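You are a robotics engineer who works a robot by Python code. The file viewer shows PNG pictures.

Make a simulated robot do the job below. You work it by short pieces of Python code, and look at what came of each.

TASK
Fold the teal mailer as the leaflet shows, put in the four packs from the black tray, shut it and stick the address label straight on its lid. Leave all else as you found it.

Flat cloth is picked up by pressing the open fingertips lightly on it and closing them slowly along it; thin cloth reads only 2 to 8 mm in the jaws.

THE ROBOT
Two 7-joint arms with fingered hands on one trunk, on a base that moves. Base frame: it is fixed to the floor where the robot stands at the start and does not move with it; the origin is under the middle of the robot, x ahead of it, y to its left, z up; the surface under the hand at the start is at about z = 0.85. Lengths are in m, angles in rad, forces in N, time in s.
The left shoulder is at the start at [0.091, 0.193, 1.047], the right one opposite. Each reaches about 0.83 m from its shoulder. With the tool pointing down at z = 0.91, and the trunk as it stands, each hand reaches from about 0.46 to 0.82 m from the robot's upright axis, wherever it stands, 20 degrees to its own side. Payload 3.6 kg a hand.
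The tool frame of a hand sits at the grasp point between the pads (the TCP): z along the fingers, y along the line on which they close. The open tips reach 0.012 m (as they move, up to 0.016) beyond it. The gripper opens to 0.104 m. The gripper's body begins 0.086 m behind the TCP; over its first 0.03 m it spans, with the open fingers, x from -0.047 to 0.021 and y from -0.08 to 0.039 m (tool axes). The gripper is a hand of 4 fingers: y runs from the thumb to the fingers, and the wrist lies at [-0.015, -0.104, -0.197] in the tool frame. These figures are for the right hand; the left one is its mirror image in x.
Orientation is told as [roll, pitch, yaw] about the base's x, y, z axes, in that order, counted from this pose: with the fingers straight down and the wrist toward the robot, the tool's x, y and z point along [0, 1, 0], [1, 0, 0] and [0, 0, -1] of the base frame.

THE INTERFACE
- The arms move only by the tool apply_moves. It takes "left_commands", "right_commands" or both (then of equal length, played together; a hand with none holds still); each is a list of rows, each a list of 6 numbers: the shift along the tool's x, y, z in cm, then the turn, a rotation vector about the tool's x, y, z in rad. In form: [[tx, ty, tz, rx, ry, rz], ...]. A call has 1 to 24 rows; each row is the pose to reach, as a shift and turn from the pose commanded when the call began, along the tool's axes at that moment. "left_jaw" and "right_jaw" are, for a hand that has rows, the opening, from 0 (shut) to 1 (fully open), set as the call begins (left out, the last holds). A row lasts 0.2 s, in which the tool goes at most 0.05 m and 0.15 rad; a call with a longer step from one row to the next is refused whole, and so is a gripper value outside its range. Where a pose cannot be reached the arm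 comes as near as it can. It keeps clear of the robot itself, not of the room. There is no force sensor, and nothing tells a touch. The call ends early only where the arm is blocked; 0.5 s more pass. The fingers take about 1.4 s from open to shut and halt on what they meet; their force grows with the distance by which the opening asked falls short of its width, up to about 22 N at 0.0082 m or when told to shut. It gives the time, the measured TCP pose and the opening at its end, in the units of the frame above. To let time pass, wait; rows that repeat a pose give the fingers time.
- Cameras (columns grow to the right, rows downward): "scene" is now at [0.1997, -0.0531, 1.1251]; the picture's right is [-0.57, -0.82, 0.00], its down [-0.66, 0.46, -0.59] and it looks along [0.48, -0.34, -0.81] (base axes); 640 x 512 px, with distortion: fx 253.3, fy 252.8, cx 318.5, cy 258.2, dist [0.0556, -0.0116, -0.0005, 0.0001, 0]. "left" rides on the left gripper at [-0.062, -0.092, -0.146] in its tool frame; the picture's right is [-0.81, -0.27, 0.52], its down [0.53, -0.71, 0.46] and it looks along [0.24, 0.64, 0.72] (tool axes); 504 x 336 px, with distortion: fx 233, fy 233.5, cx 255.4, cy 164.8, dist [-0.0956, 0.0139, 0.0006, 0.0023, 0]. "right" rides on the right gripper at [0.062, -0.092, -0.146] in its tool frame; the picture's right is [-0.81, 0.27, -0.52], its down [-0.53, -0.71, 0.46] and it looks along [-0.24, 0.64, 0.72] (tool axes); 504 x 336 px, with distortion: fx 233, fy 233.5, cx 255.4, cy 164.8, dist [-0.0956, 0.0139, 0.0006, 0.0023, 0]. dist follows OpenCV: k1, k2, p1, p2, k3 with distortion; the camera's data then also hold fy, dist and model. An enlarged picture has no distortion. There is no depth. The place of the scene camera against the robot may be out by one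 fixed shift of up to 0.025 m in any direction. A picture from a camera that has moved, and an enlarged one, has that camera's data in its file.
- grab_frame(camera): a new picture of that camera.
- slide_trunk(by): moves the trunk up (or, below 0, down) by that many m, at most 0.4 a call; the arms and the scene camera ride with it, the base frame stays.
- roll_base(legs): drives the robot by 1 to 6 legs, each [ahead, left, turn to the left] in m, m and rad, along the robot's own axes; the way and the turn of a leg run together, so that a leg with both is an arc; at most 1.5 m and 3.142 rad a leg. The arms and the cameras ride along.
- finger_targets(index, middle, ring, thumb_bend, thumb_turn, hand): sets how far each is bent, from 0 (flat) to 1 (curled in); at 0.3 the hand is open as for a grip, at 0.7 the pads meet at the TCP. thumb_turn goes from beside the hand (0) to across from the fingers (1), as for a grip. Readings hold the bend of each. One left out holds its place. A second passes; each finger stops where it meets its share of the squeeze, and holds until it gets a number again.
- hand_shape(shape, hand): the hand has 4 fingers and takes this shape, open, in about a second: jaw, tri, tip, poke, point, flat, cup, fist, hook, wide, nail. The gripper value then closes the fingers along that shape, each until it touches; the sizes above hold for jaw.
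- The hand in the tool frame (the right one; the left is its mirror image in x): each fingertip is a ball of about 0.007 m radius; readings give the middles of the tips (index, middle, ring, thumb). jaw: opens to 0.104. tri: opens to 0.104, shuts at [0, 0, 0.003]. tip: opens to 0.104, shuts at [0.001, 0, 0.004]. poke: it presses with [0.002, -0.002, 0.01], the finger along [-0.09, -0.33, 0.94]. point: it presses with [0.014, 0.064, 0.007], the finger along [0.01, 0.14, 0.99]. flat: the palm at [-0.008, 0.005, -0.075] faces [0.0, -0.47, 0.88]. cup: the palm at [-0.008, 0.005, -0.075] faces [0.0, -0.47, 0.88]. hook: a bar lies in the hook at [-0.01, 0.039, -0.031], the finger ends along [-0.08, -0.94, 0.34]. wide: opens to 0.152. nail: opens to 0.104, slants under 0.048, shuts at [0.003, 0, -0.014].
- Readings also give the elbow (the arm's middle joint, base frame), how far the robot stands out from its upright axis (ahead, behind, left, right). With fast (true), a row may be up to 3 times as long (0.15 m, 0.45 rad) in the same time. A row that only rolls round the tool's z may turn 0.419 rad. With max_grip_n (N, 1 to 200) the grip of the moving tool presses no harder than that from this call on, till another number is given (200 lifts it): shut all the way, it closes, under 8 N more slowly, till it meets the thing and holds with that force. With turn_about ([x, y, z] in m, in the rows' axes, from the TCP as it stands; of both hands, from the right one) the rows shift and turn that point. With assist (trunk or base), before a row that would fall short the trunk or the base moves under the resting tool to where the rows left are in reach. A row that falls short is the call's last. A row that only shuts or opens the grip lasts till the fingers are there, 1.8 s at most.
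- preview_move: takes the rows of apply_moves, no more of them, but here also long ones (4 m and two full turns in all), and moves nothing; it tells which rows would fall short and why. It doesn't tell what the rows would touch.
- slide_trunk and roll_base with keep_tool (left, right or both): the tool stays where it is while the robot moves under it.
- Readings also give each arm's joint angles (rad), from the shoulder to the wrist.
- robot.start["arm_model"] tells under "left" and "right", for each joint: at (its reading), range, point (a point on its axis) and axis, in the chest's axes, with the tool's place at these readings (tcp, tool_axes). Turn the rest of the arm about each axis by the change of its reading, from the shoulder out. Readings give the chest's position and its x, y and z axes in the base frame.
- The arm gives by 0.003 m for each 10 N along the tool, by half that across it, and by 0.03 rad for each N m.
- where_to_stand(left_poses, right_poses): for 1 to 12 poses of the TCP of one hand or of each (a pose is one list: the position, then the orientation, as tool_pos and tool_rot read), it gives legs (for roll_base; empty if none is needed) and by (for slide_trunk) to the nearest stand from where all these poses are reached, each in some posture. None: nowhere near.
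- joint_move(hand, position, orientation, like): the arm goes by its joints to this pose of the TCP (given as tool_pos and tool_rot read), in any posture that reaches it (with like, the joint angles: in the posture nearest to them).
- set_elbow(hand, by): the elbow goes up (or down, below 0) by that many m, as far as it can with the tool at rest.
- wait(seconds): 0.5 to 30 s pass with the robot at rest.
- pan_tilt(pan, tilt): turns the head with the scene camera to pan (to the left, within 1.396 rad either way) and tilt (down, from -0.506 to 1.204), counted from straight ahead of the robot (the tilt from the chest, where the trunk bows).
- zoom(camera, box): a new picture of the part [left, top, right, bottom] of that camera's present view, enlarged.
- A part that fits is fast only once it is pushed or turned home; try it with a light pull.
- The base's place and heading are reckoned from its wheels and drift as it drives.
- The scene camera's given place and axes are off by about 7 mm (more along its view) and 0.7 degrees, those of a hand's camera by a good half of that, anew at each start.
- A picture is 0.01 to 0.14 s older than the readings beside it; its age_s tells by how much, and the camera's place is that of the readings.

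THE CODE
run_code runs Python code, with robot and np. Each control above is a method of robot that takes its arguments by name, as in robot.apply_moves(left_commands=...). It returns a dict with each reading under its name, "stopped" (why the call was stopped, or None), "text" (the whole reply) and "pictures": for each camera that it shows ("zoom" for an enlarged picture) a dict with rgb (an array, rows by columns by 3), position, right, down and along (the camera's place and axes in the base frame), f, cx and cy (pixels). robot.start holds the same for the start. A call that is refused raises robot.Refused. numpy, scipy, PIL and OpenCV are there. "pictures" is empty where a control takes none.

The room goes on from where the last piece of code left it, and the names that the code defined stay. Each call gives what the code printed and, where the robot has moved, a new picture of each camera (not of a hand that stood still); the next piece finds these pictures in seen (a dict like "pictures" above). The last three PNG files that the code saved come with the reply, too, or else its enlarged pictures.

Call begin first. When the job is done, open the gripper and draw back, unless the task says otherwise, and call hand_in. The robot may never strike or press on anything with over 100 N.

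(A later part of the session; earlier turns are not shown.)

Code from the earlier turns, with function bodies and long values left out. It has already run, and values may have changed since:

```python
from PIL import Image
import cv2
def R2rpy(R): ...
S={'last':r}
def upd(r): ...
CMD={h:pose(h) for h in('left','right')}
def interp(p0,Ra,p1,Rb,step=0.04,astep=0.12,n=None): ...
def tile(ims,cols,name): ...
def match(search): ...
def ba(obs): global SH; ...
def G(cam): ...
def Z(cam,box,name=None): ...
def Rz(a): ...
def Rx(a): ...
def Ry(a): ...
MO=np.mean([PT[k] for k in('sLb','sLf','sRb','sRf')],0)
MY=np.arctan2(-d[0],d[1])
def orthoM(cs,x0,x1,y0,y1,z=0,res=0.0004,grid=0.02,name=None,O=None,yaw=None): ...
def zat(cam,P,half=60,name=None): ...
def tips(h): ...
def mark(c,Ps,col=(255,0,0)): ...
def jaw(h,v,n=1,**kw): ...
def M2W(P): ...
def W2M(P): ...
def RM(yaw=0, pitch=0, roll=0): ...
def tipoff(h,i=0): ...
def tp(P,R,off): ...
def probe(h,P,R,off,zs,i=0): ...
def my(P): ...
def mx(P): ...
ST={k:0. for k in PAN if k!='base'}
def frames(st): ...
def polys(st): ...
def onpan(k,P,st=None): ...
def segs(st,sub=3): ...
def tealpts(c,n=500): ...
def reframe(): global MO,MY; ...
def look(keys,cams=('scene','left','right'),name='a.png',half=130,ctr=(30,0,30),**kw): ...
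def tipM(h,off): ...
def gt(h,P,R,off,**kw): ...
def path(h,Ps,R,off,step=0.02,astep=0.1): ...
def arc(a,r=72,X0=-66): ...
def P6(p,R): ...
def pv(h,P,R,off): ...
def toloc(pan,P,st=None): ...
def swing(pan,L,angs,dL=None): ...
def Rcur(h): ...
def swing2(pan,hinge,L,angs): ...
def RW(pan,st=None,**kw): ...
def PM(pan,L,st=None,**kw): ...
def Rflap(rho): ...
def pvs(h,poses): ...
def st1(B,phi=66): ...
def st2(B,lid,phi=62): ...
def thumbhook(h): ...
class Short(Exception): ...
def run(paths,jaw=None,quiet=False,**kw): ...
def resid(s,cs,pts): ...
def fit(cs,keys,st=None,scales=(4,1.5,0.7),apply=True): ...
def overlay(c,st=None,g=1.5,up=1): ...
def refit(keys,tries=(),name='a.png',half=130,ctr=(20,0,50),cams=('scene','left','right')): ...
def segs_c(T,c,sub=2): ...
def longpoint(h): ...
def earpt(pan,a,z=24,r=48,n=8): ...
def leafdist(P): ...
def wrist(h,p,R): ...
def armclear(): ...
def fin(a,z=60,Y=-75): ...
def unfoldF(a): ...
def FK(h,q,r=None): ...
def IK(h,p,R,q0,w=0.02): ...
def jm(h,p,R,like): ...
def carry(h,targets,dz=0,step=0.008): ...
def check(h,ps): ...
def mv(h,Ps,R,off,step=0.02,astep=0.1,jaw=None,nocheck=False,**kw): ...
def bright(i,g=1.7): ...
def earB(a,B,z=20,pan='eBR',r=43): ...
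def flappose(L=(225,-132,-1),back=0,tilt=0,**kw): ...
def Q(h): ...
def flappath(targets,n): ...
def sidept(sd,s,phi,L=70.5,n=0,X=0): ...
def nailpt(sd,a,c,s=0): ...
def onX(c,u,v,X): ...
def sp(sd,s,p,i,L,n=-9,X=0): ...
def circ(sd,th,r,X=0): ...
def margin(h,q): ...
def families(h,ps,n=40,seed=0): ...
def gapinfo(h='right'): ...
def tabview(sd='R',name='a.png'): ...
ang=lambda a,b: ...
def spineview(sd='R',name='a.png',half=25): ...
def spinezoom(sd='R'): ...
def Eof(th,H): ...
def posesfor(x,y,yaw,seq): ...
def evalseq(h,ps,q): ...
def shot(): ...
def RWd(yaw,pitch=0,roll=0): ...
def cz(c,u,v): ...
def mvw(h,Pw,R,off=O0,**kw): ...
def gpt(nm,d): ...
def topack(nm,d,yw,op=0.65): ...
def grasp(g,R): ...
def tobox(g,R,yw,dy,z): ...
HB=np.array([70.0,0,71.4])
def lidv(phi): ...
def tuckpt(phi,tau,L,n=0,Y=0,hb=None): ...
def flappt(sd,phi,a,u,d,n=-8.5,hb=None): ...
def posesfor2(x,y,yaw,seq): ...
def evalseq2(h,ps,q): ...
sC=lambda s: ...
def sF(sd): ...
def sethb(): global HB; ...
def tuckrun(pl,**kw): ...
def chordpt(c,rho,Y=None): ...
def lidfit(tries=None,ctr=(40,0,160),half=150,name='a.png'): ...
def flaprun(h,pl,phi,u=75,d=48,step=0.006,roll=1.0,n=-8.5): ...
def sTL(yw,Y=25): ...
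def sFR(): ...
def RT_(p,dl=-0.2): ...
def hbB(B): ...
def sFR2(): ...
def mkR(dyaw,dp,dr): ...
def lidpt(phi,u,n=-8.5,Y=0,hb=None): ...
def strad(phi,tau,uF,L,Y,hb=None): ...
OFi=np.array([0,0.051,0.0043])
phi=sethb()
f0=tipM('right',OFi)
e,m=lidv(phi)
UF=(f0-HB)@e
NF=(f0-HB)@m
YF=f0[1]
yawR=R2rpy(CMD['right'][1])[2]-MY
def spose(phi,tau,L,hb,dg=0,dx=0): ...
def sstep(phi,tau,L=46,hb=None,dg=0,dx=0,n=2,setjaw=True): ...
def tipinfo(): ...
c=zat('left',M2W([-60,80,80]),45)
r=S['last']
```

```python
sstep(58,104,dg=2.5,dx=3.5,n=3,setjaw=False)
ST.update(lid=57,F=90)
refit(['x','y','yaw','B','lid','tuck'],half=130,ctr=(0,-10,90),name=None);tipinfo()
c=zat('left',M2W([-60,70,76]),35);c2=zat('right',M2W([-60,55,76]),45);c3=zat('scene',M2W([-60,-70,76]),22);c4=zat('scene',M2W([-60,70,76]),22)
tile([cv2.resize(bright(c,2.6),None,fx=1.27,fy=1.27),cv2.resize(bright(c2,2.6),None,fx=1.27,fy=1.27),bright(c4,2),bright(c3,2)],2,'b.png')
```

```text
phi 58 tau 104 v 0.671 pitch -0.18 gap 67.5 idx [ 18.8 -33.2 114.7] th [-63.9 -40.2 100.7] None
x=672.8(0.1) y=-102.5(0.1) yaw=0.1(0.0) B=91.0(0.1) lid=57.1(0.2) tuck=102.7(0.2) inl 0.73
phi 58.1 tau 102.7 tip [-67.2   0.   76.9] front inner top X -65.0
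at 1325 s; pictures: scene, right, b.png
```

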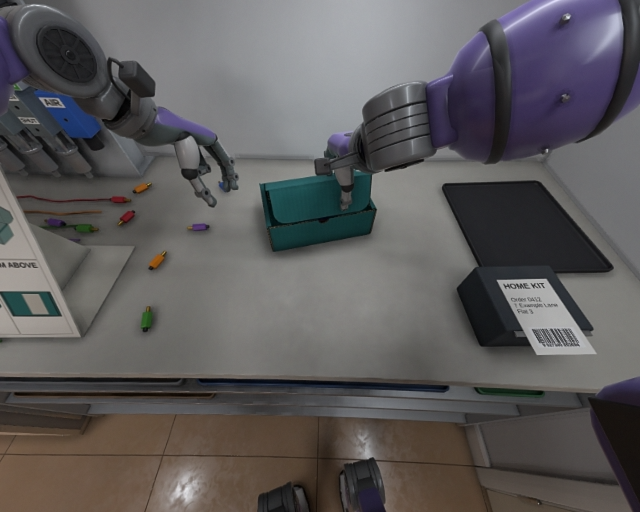

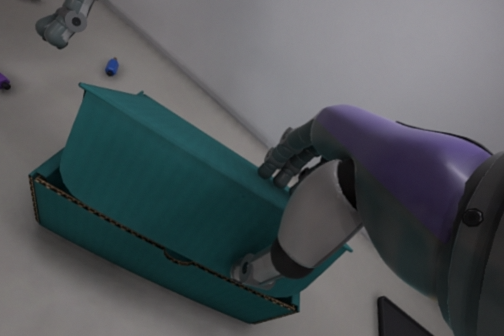

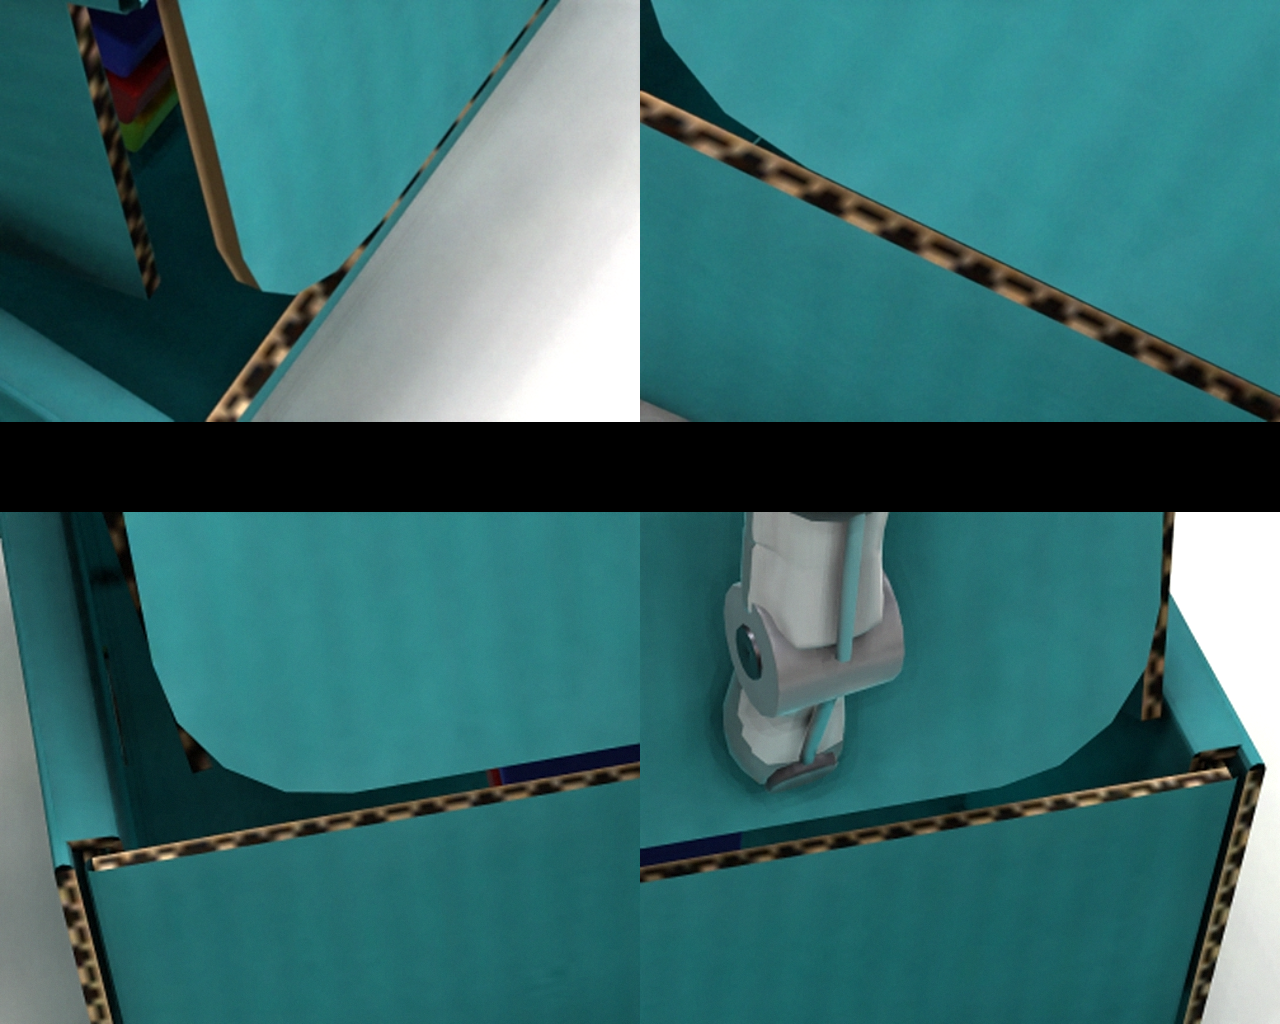

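```python
sstep(58,108.5,dg=2.6,dx=3.5,n=3)
ST.update(tuck=106)
refit(['x','y','yaw','B','lid','tuck'],half=130,ctr=(0,-10,90),name=None);tipinfo()
def tipview():
    c=zat('left',M2W([-60,70,76]),35);c2=zat('left',M2W([-60,-40,76]),30);c3=zat('scene',M2W([-60,-70,76]),22);c4=zat('scene',M2W([-60,70,76]),22)
    tile([cv2.resize(bright(c,2.6),None,fx=1.27,fy=1.27),cv2.resize(bright(c2,2.6),None,fx=1.27,fy=1.27),bright(c4,2),bright(c3,2)],2,'b.png')
tipview()
```

```text
phi 58 tau 108.5 v 0.641 pitch -0.21 gap 67.4 idx [ 20.4 -32.9 114. ] th [-63.9 -39.9  98.2] None
x=672.7(0.1) y=-102.5(0.1) yaw=0.3(0.0) B=90.2(0.1) lid=59.0(0.2) tuck=101.2(0.1) inl 0.74
phi 59.2 tau 101.2 tip [-67.8   0.   75.1] front inner top X -65.0
at 1326 s; pictures: scene, b.png
```

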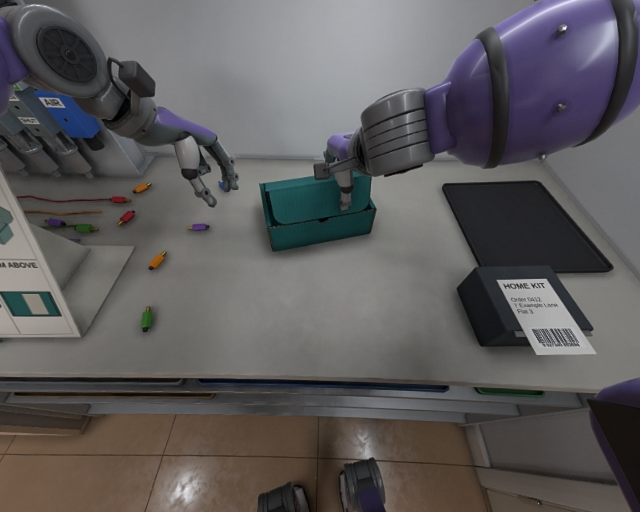

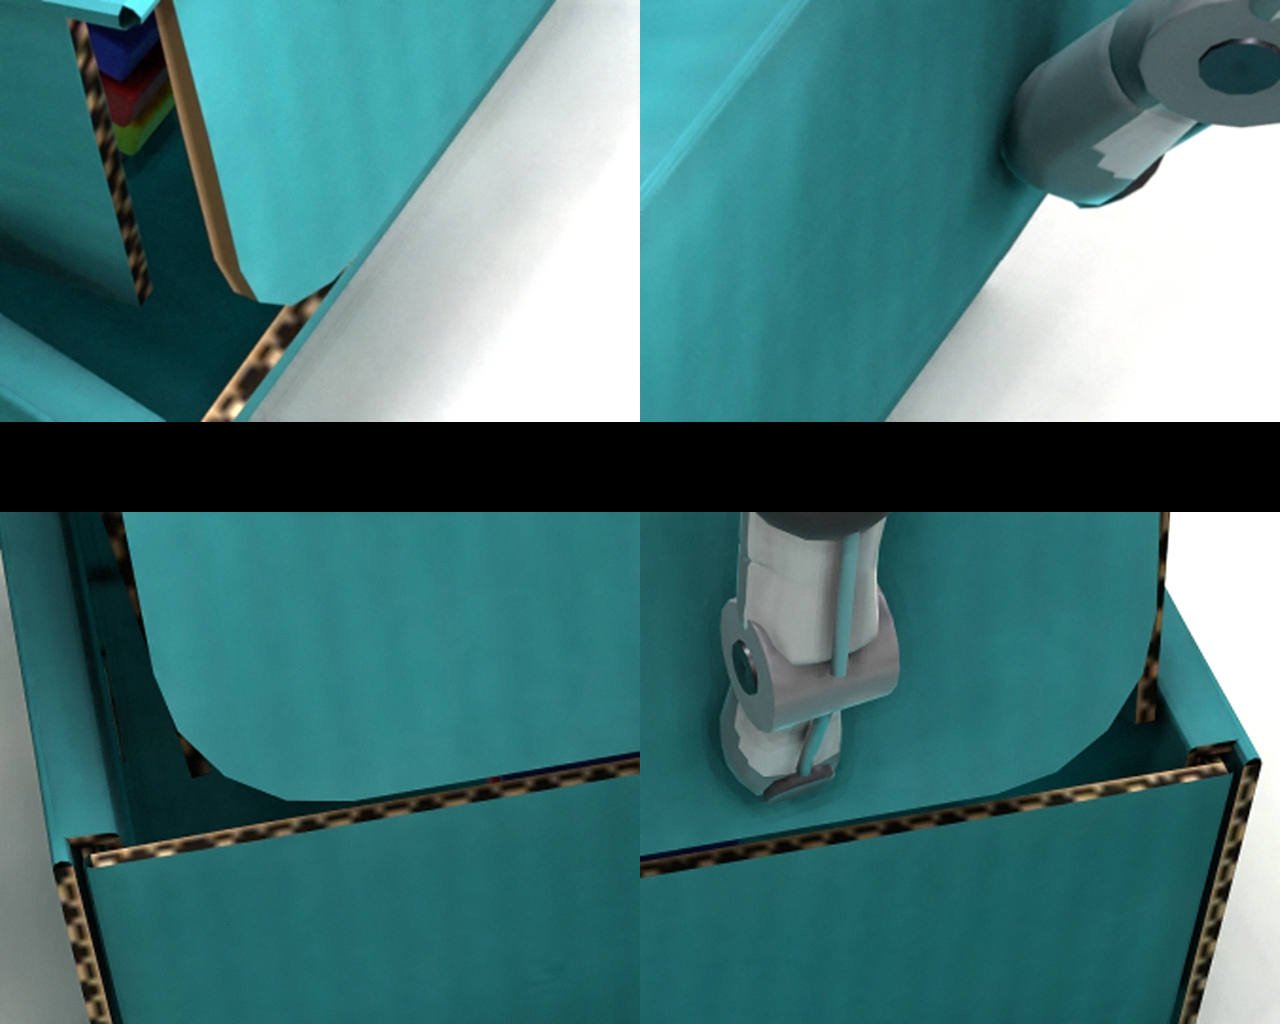

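```python
sstep(56,108.5,dg=2.6,dx=3.5,n=2,setjaw=False)
sstep(56,111,dg=4.1,dx=3.5,n=4);print(S['last']['right_fingertips'])
ST.update(tuck=106,lid=56)
refit(['x','y','yaw','B','lid','tuck'],[{'lid':[-2,0,2],'tuck':[-4,0,4,8]}],half=130,ctr=(0,-10,90),name=None);tipinfo();tipview()
```

```text
phi 56 tau 108.5 v 0.641 pitch -0.17 gap 68.8 idx [ 21.7 -33.7 114.7] th [-61.4 -41.  100.1] None
phi 56 tau 111 v 0.611 pitch -0.19 gap 63.7 idx [ 20.7 -32.9 115.7] th [-56.8 -39.6 100.7] None
[[0.0058, 0.0369, 0.0037], [-0.011, 0.0378, 0.0043], [-0.0264, 0.0335, 0.0003], [0.0001, -0.0422, 0.0034]]
x=673.5(0.1) y=-102.2(0.1) yaw=0.6(0.1) B=89.2(0.1) lid=59.6(0.2) tuck=104.4(0.2) inl 0.68
phi 58.9 tau 104.4 tip [-63.1   0.   74.5] front inner top X -65.0
at 1329 s; pictures: scene, right, b.png
```

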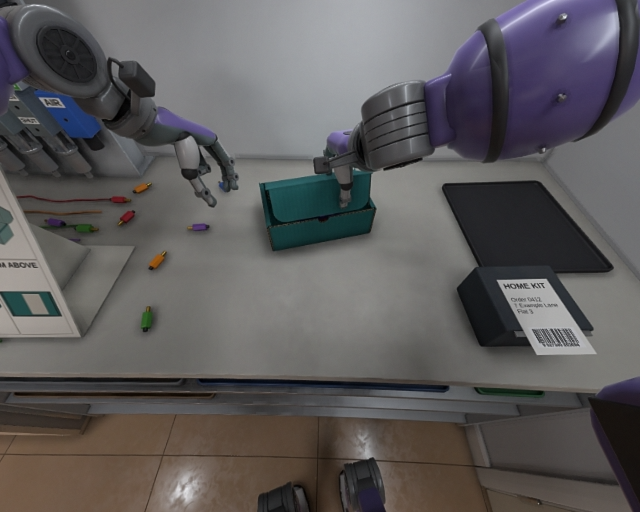

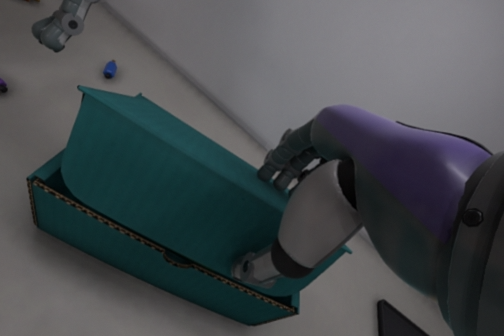

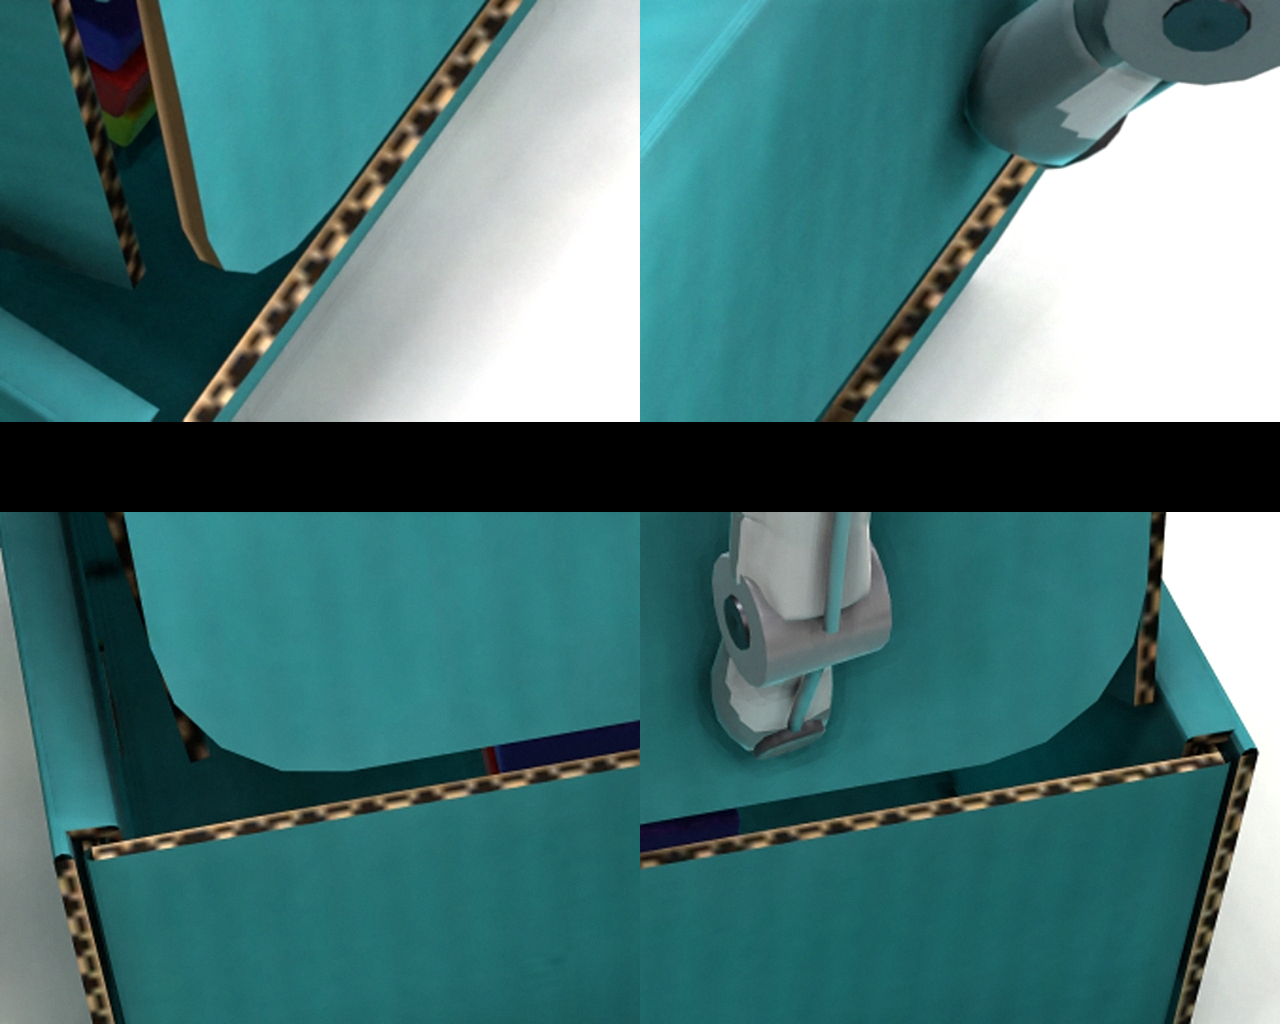

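```python
def hingerot(deg,n,dx=0,dz=0,hb=None):
    o=np.array([ST['x']/1000,ST['y']/1000,MO[2]]);Rb=Rz(np.radians(ST['yaw']));H=o+Rb@(hbB(ST['B']) if hb is None else hb)/1000
    p,R=CMD['right'];out=[]
    for s in np.arange(1,n+1)/n:
        Q_=Rb@Ry(-np.radians(deg)*s)@Rb.T;out.append((H+Q_@(p-H)+Rb@np.array([dx*min(1,2*s),0,dz*s])/1000,Q_@R))
    return out
ps=hingerot(6.5,4,dx=1.2);print(W2M(ps[-1][0]),W2M(CMD['right'][0]));r=run({'right':ps});print(W2M(tips('right')).round(1),r['right_finger_gap'])
ST.update(lid=65)
refit(['x','y','yaw','B','lid','tuck'],[{'lid':[-6,-4,-2,0,2],'tuck':[-4,0,4]}],half=130,ctr=(0,-10,90));tipinfo();tipview()
```

```text
[-19.4536 -40.2385 101.2654] [-16.694 -40.195 111.459]
right at [-20.4 -40.  101.3]
[[ 15.8 -33.6 108.8]
 [ 17.1 -50.4 108.5]
 [ 12.1 -65.9 111.1]
 [-59.6 -40.5  85.4]] 0.0637
x=675.3(0.1) y=-102.1(0.1) yaw=0.5(0.1) B=91.4(0.1) lid=59.5(0.2) tuck=106.9(0.2) inl 0.61
phi 61.0 tau 106.9 tip [-63.1   0.   69.1] front inner top X -65.0
at 1330 s; pictures: scene, right, a.png, b.png
```

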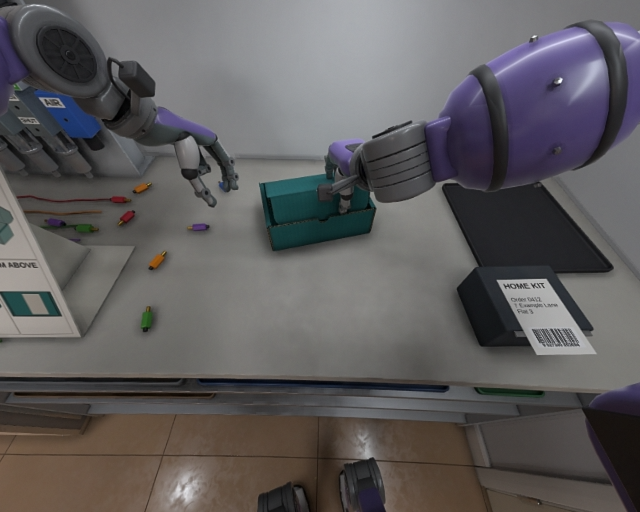

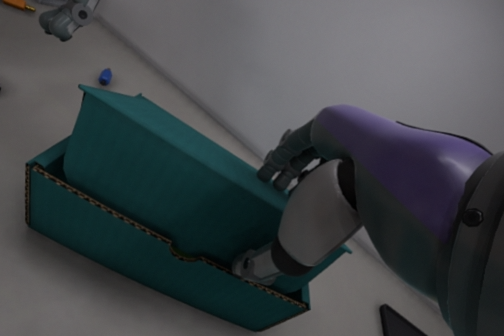

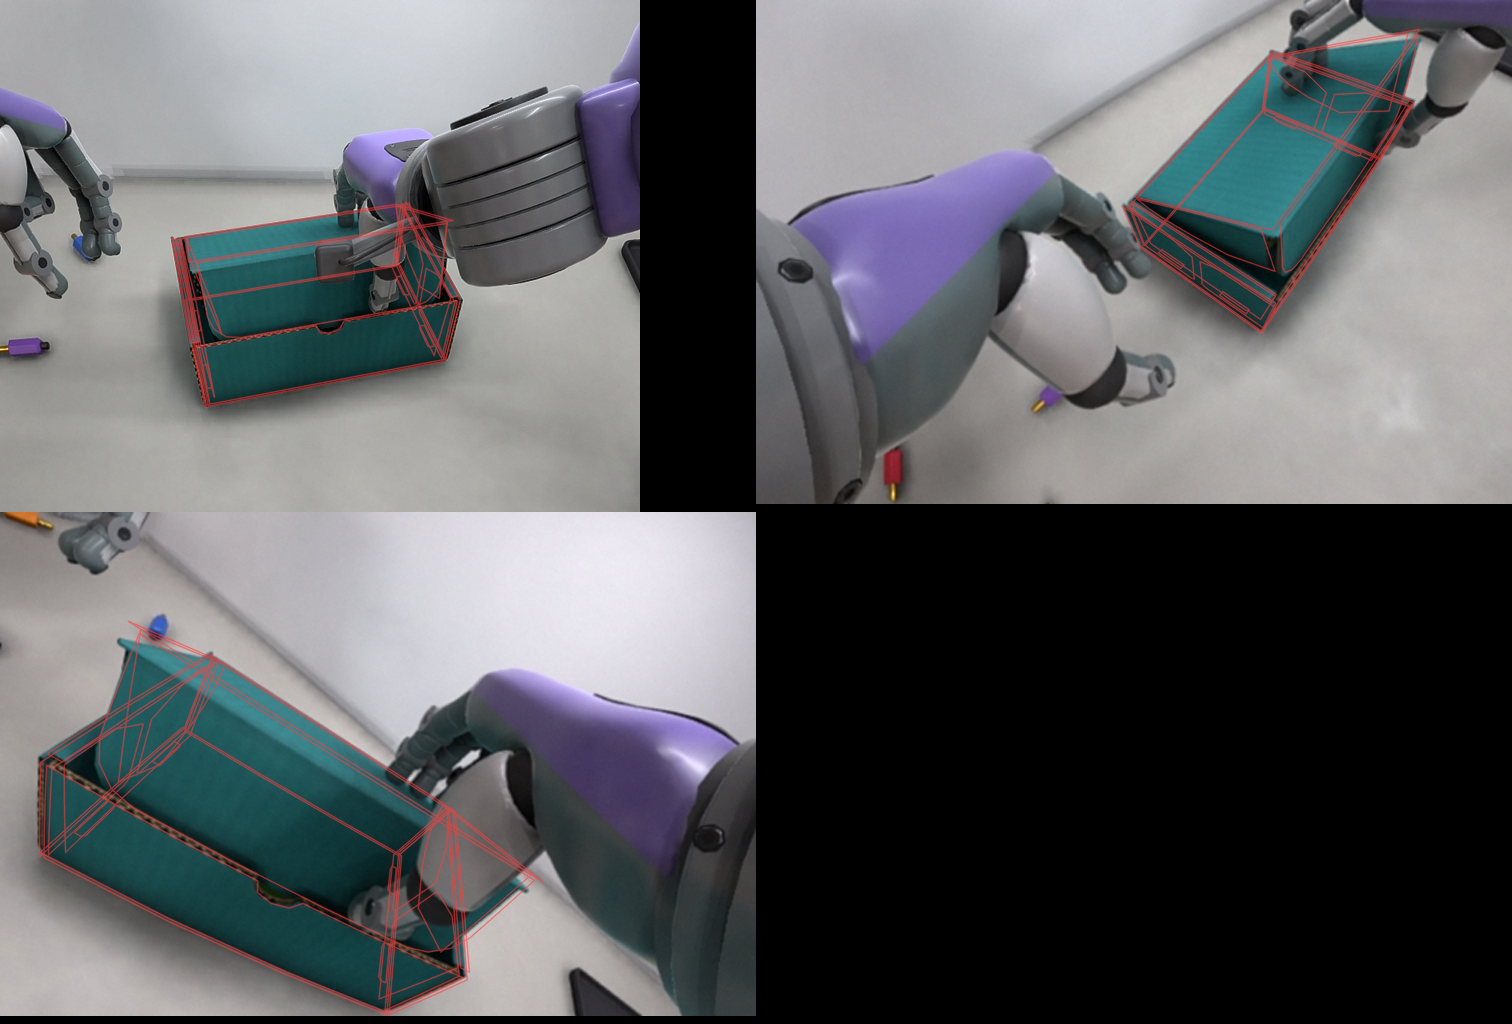

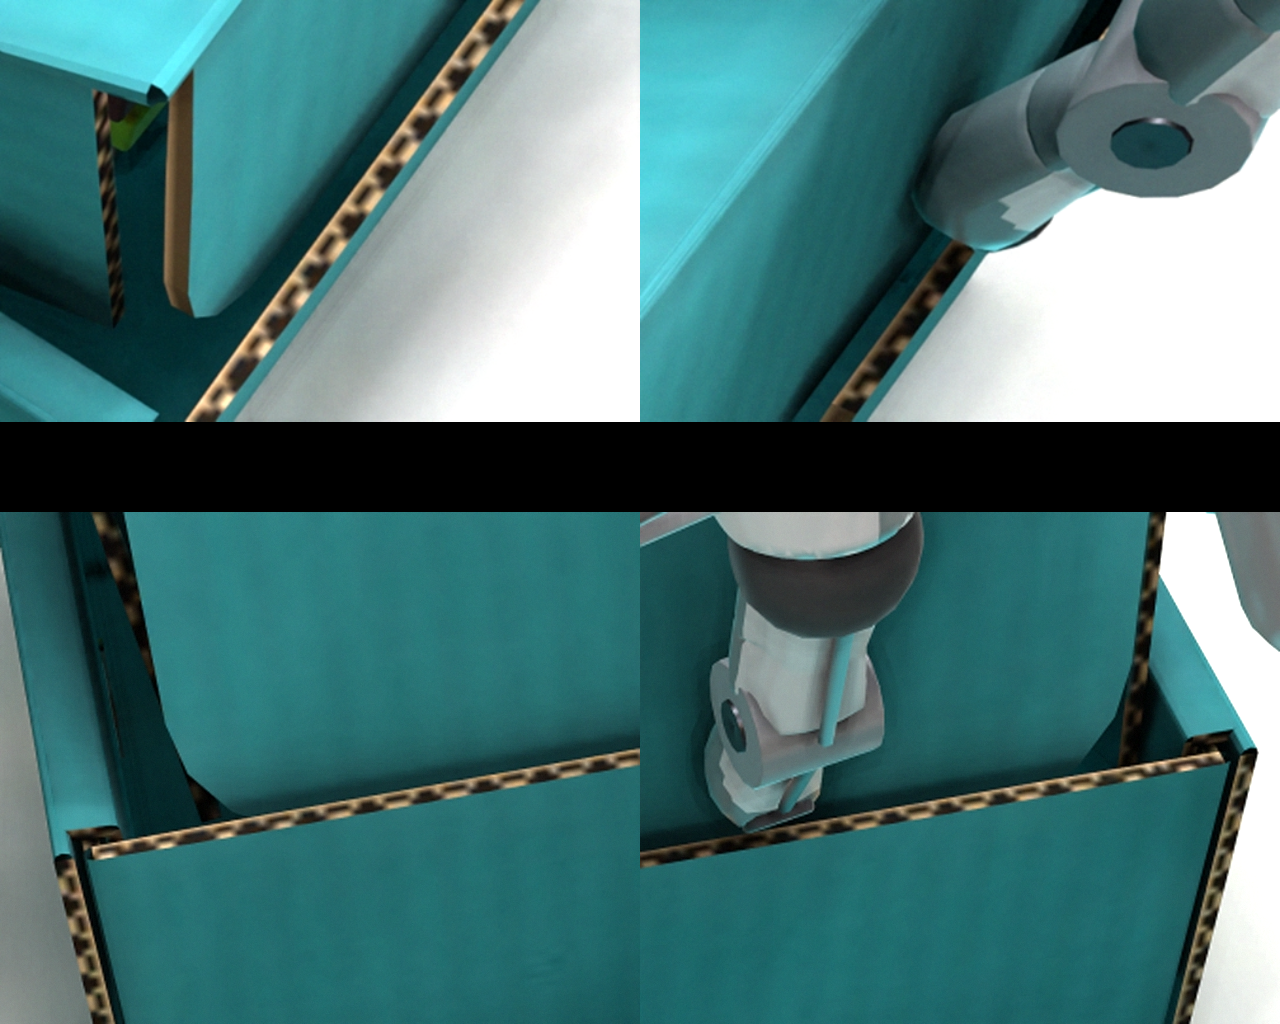

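```python
ST.update(x=673.5,B=89.5,lid=66,tuck=105);reframe();sethb()
print(S['last']['right_bend'])
r=upd(robot.finger_targets(thumb_bend=0.30,hand='right'));print(r['right_bend'],r['right_fingertips']);print(W2M(tips('right')).round(1))
ft=np.array(r['right_fingertips']);OFc=ft[:2].mean(0);f0=tipM('right',OFc);print(f0)
def arcpt(f0,deg):
    d=f0-HB;Y=d[1];d[1]=0;return HB+Ry(-np.radians(deg))@d+[0,Y,0]
mv('right',[arcpt(f0,3),arcpt(f0,7)],[RM(0,-0.22),RM(0,-0.12)],OFc,step=0.003,astep=0.04);print(W2M(tips('right')).round(1))
ST.update(lid=72,tuck=98)
refit(['x','y','yaw','B','lid','tuck'],[{'lid':[-6,-4,-2,0,2,4],'tuck':[-4,0,4]}],half=130,ctr=(0,-10,70));tipinfo()
```

```text
[0.47, 0.46, 0.5, 0.44, 1.0]
[0.47, 0.46, 0.5, 0.33, 1.0] [[0.0058, 0.0369, 0.0037], [-0.011, 0.0378, 0.0043], [-0.0264, 0.0335, 0.0003], [-0.0038, -0.0585, 0.0012]]
[[ 12.2 -33.4 108.3]
 [ 13.2 -50.2 108. ]
 [  7.9 -65.6 110.6]
 [-79.6 -43.   82.1]]
[ 13.3146 -42.1542 108.5731]
right pt [ 10.5 -42.1 103.1] aim [  9.2 -42.2 101.8] aerr 0.008 t 1332.7
[[ 10.  -33.7 103.4]
 [ 12.2 -50.6 103.9]
 [  5.6 -66.7 106.6]
 [-85.2 -44.2  94.6]]
x=673.8(0.1) y=-102.7(0.1) yaw=0.4(0.1) B=90.3(0.1) lid=69.4(0.2) tuck=105.7(0.2) inl 0.69
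phi 69.7 tau 105.7 tip [-61.2   0.   49.8] front inner top X -65.0
at 1333 s; pictures: scene, right, a.png
```

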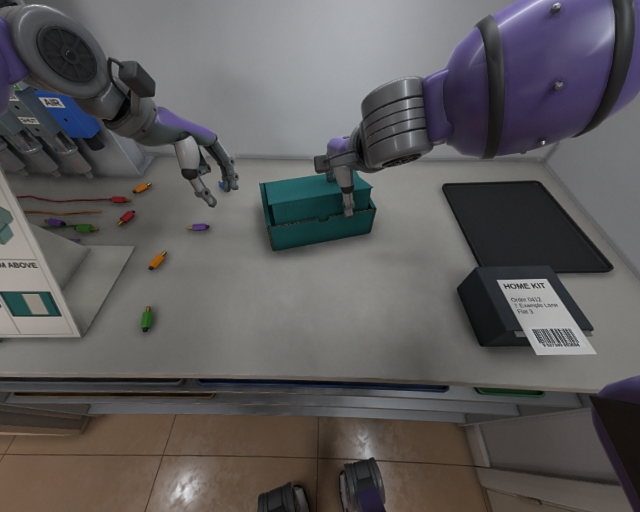

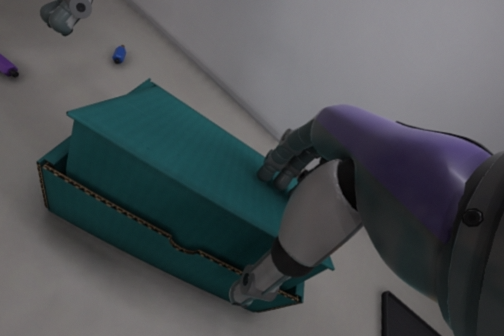

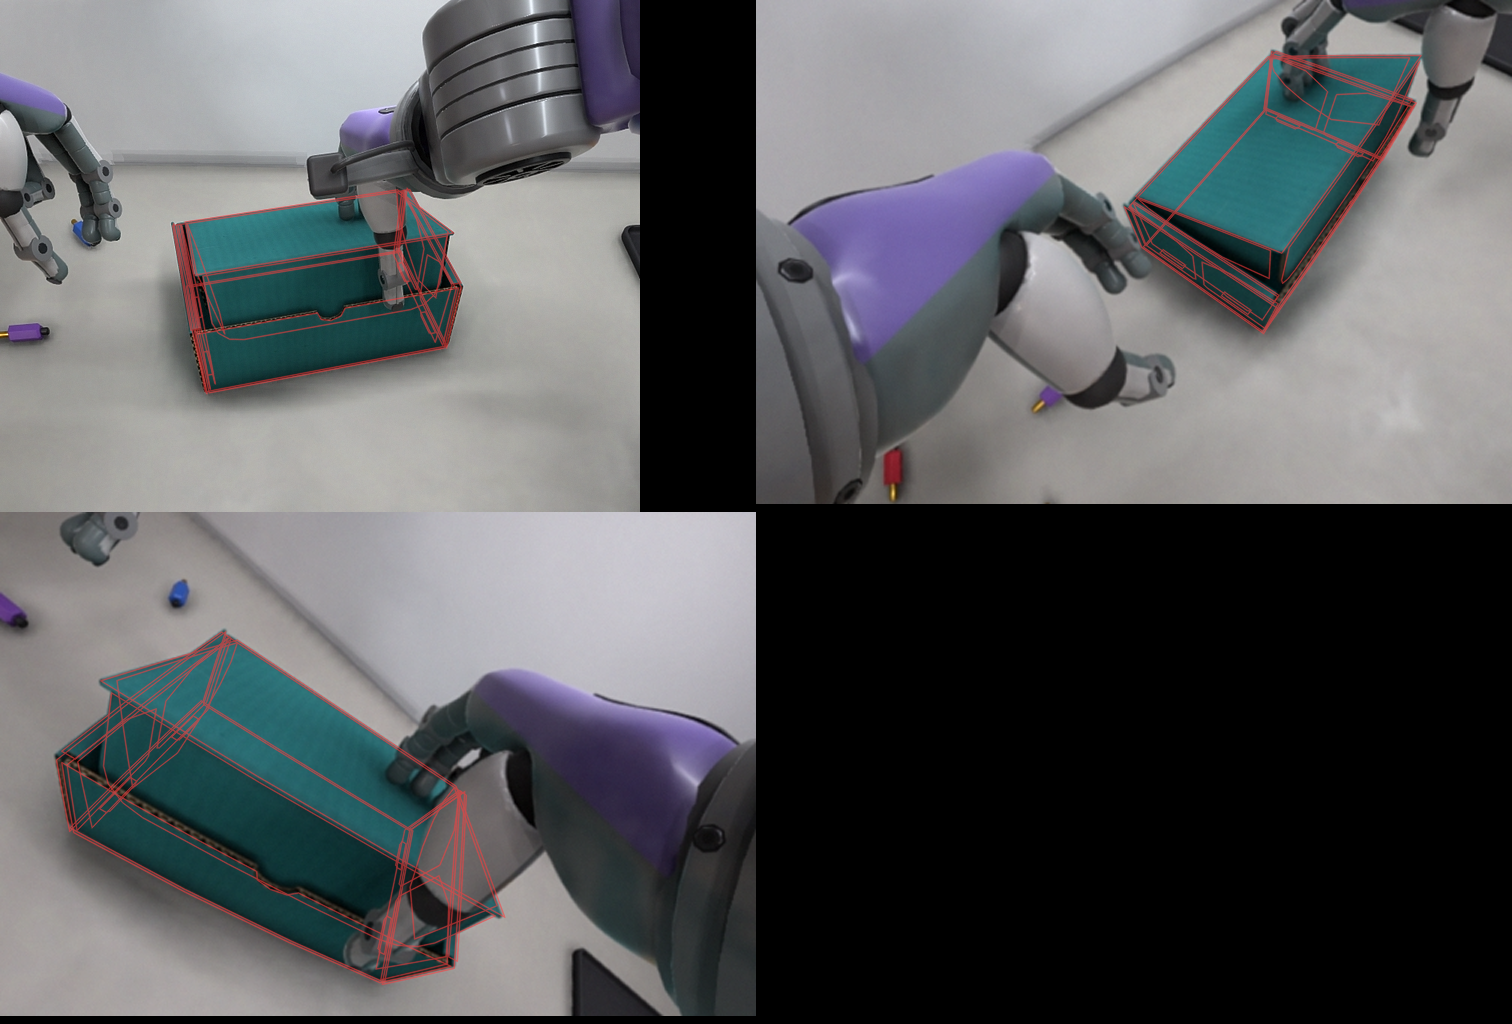

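```python
print(arcpt(f0,15),arcpt(f0,24))
mv('right',[arcpt(f0,15),arcpt(f0,24)],[RM(0,-0.1),RM(0,-0.1)],OFc,step=0.003,astep=0.04);print(W2M(tips('right')).round(1))
ST.update(lid=85,tuck=94)
refit(['x','y','yaw','B','lid'],[{'lid':[-6,-4,-2,0,2,4]}],half=130,ctr=(0,-10,70));tipinfo()
```

```text
[  5.5355 -42.1542  93.51  ] [  2.8441 -42.1542  83.6813]
right pt [  2.9 -40.8  85.3] aim [  2.8 -42.2  83.7] aerr 0.012 t 1334.8
[[  2.4 -32.4  85.5]
 [  5.2 -48.9  85.8]
 [ -1.8 -65.5  88.9]
 [-92.9 -43.4  78.6]]
x=673.7(0.1) y=-102.6(0.1) yaw=0.4(0.0) B=89.8(0.1) lid=89.9(0.1) inl 0.74
phi 89.7 tau 94.0 tip [-59.    0.    5.8] front inner top X -65.0
at 1335 s; pictures: scene, right, a.png
```

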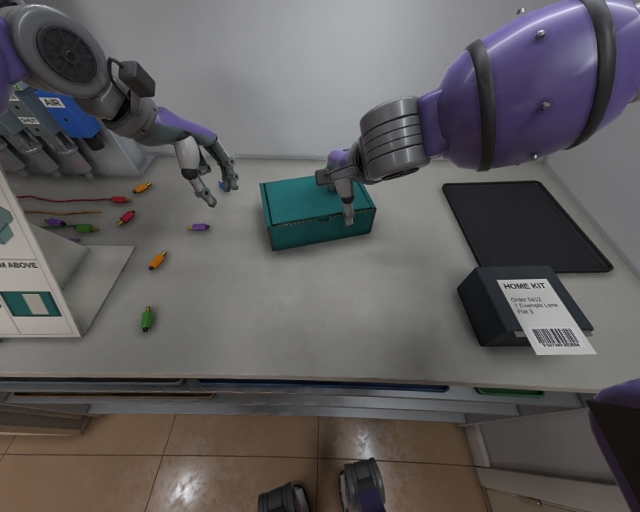

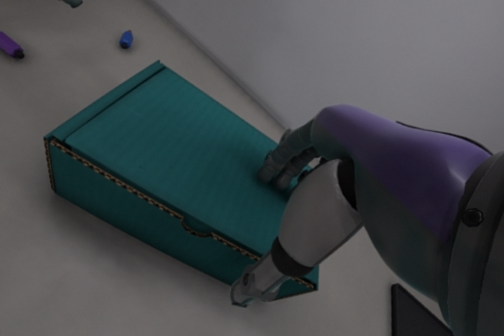

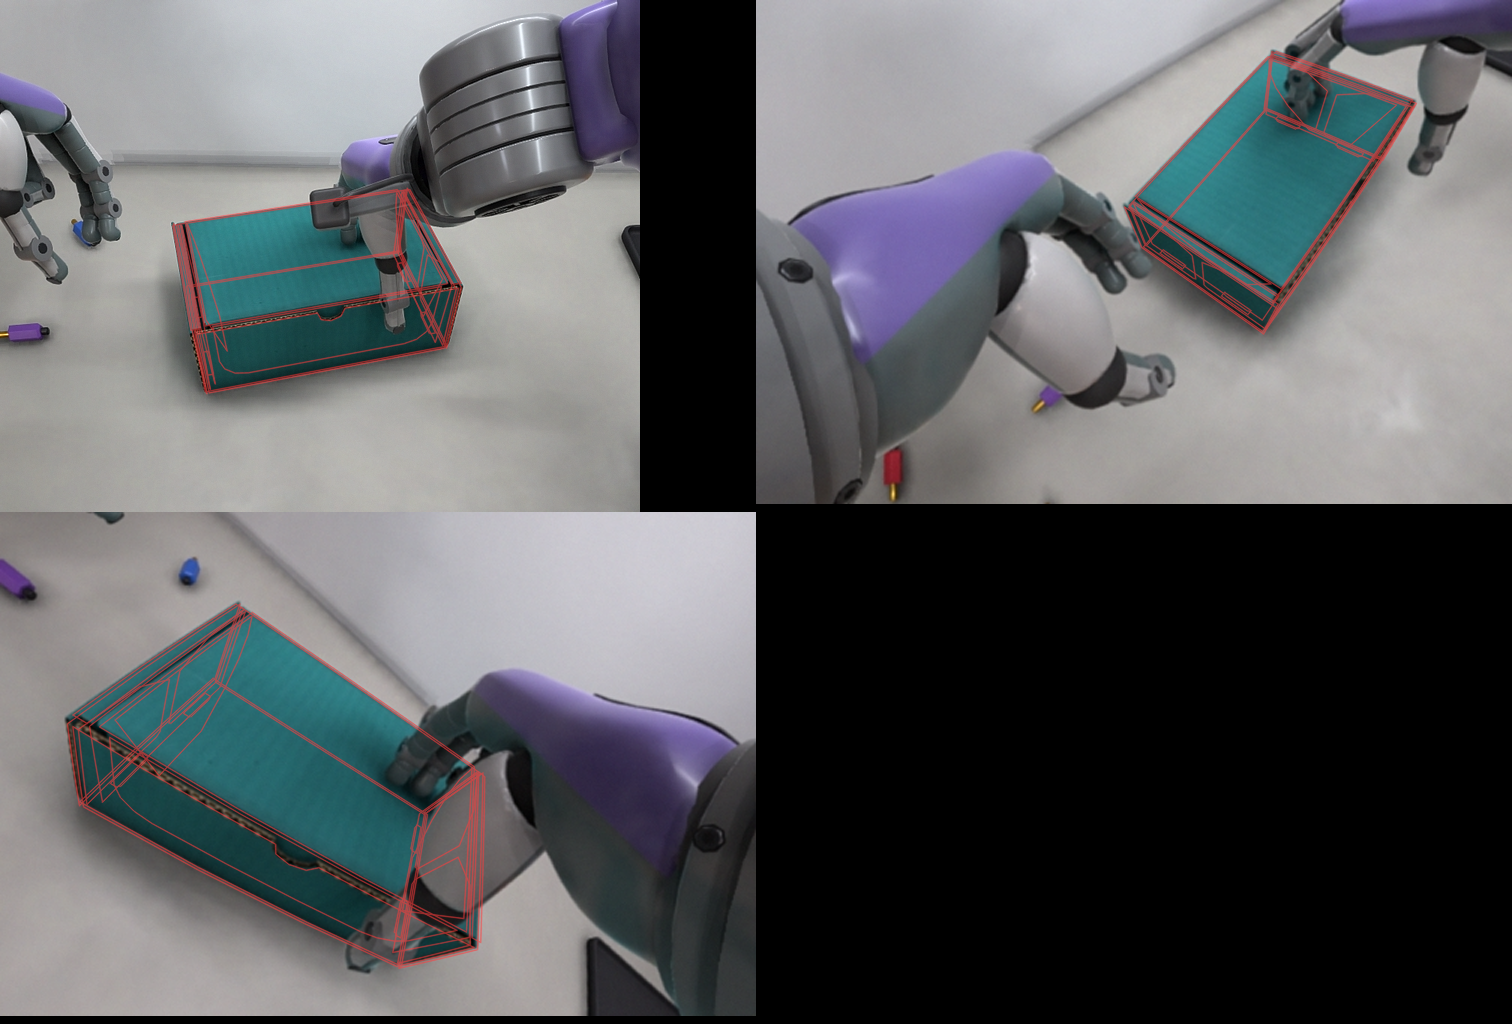

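```python
pf=tipM('right',OFc)
mv('right',[pf+[0,0,-3]],CMD['right'][1],OFc,step=0.002);print(W2M(tips('right')).round(1))
refit(['x','y','yaw','B','lid'],half=130,ctr=(0,-10,70),name=None);tipinfo()
upd(robot.wait(seconds=10))
mv('right',[pf+[0,0,4],pf+[0,0,15]],CMD['right'][1],OFc,step=0.003)
mv('right',[pf+[0,-30,70]],CMD['right'][1],OFc,step=0.015)
refit(['x','y','yaw','B','lid'],[{'lid':[-12,-9,-6,-4,-2,0,2]}],half=130,ctr=(0,-10,70));tipinfo()
c=zat('scene',M2W([-60,70,72]),25);c2=zat('scene',M2W([-60,-70,72]),25);tile([bright(c,2),bright(c2,2)],2,'b.png')
```

```text
right pt [  2.  -40.5  82.1] aim [  2.8 -42.2  80.7] aerr 0.011 t 1335.6
[[  1.  -31.9  82.2]
 [  4.3 -48.6  82.6]
 [ -2.7 -65.1  85.7]
 [-93.8 -43.   75.4]]
x=673.6(0.1) y=-102.4(0.1) yaw=0.4(0.1) B=90.2(0.1) lid=89.9(0.2) inl 0.75
phi 90.1 tau 94.0 tip [-58.9   0.    4.8] front inner top X -65.0
right pt [  3.5 -40.8  98.6] aim [  2.8 -42.2  98.7] aerr 0.010 t 1347.3
right pt [  3.1 -71.1 153.5] aim [  2.8 -72.2 153.7] aerr 0.010 t 1348.7
x=673.9(0.1) y=-102.7(0.1) yaw=0.3(0.1) B=90.4(0.1) lid=90.6(0.2) inl 0.90
phi 91.0 tau 94.0 tip [-58.2   0.    3. ] front inner top X -65.0
at 1349 s; pictures: scene, right, a.png, b.png
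```

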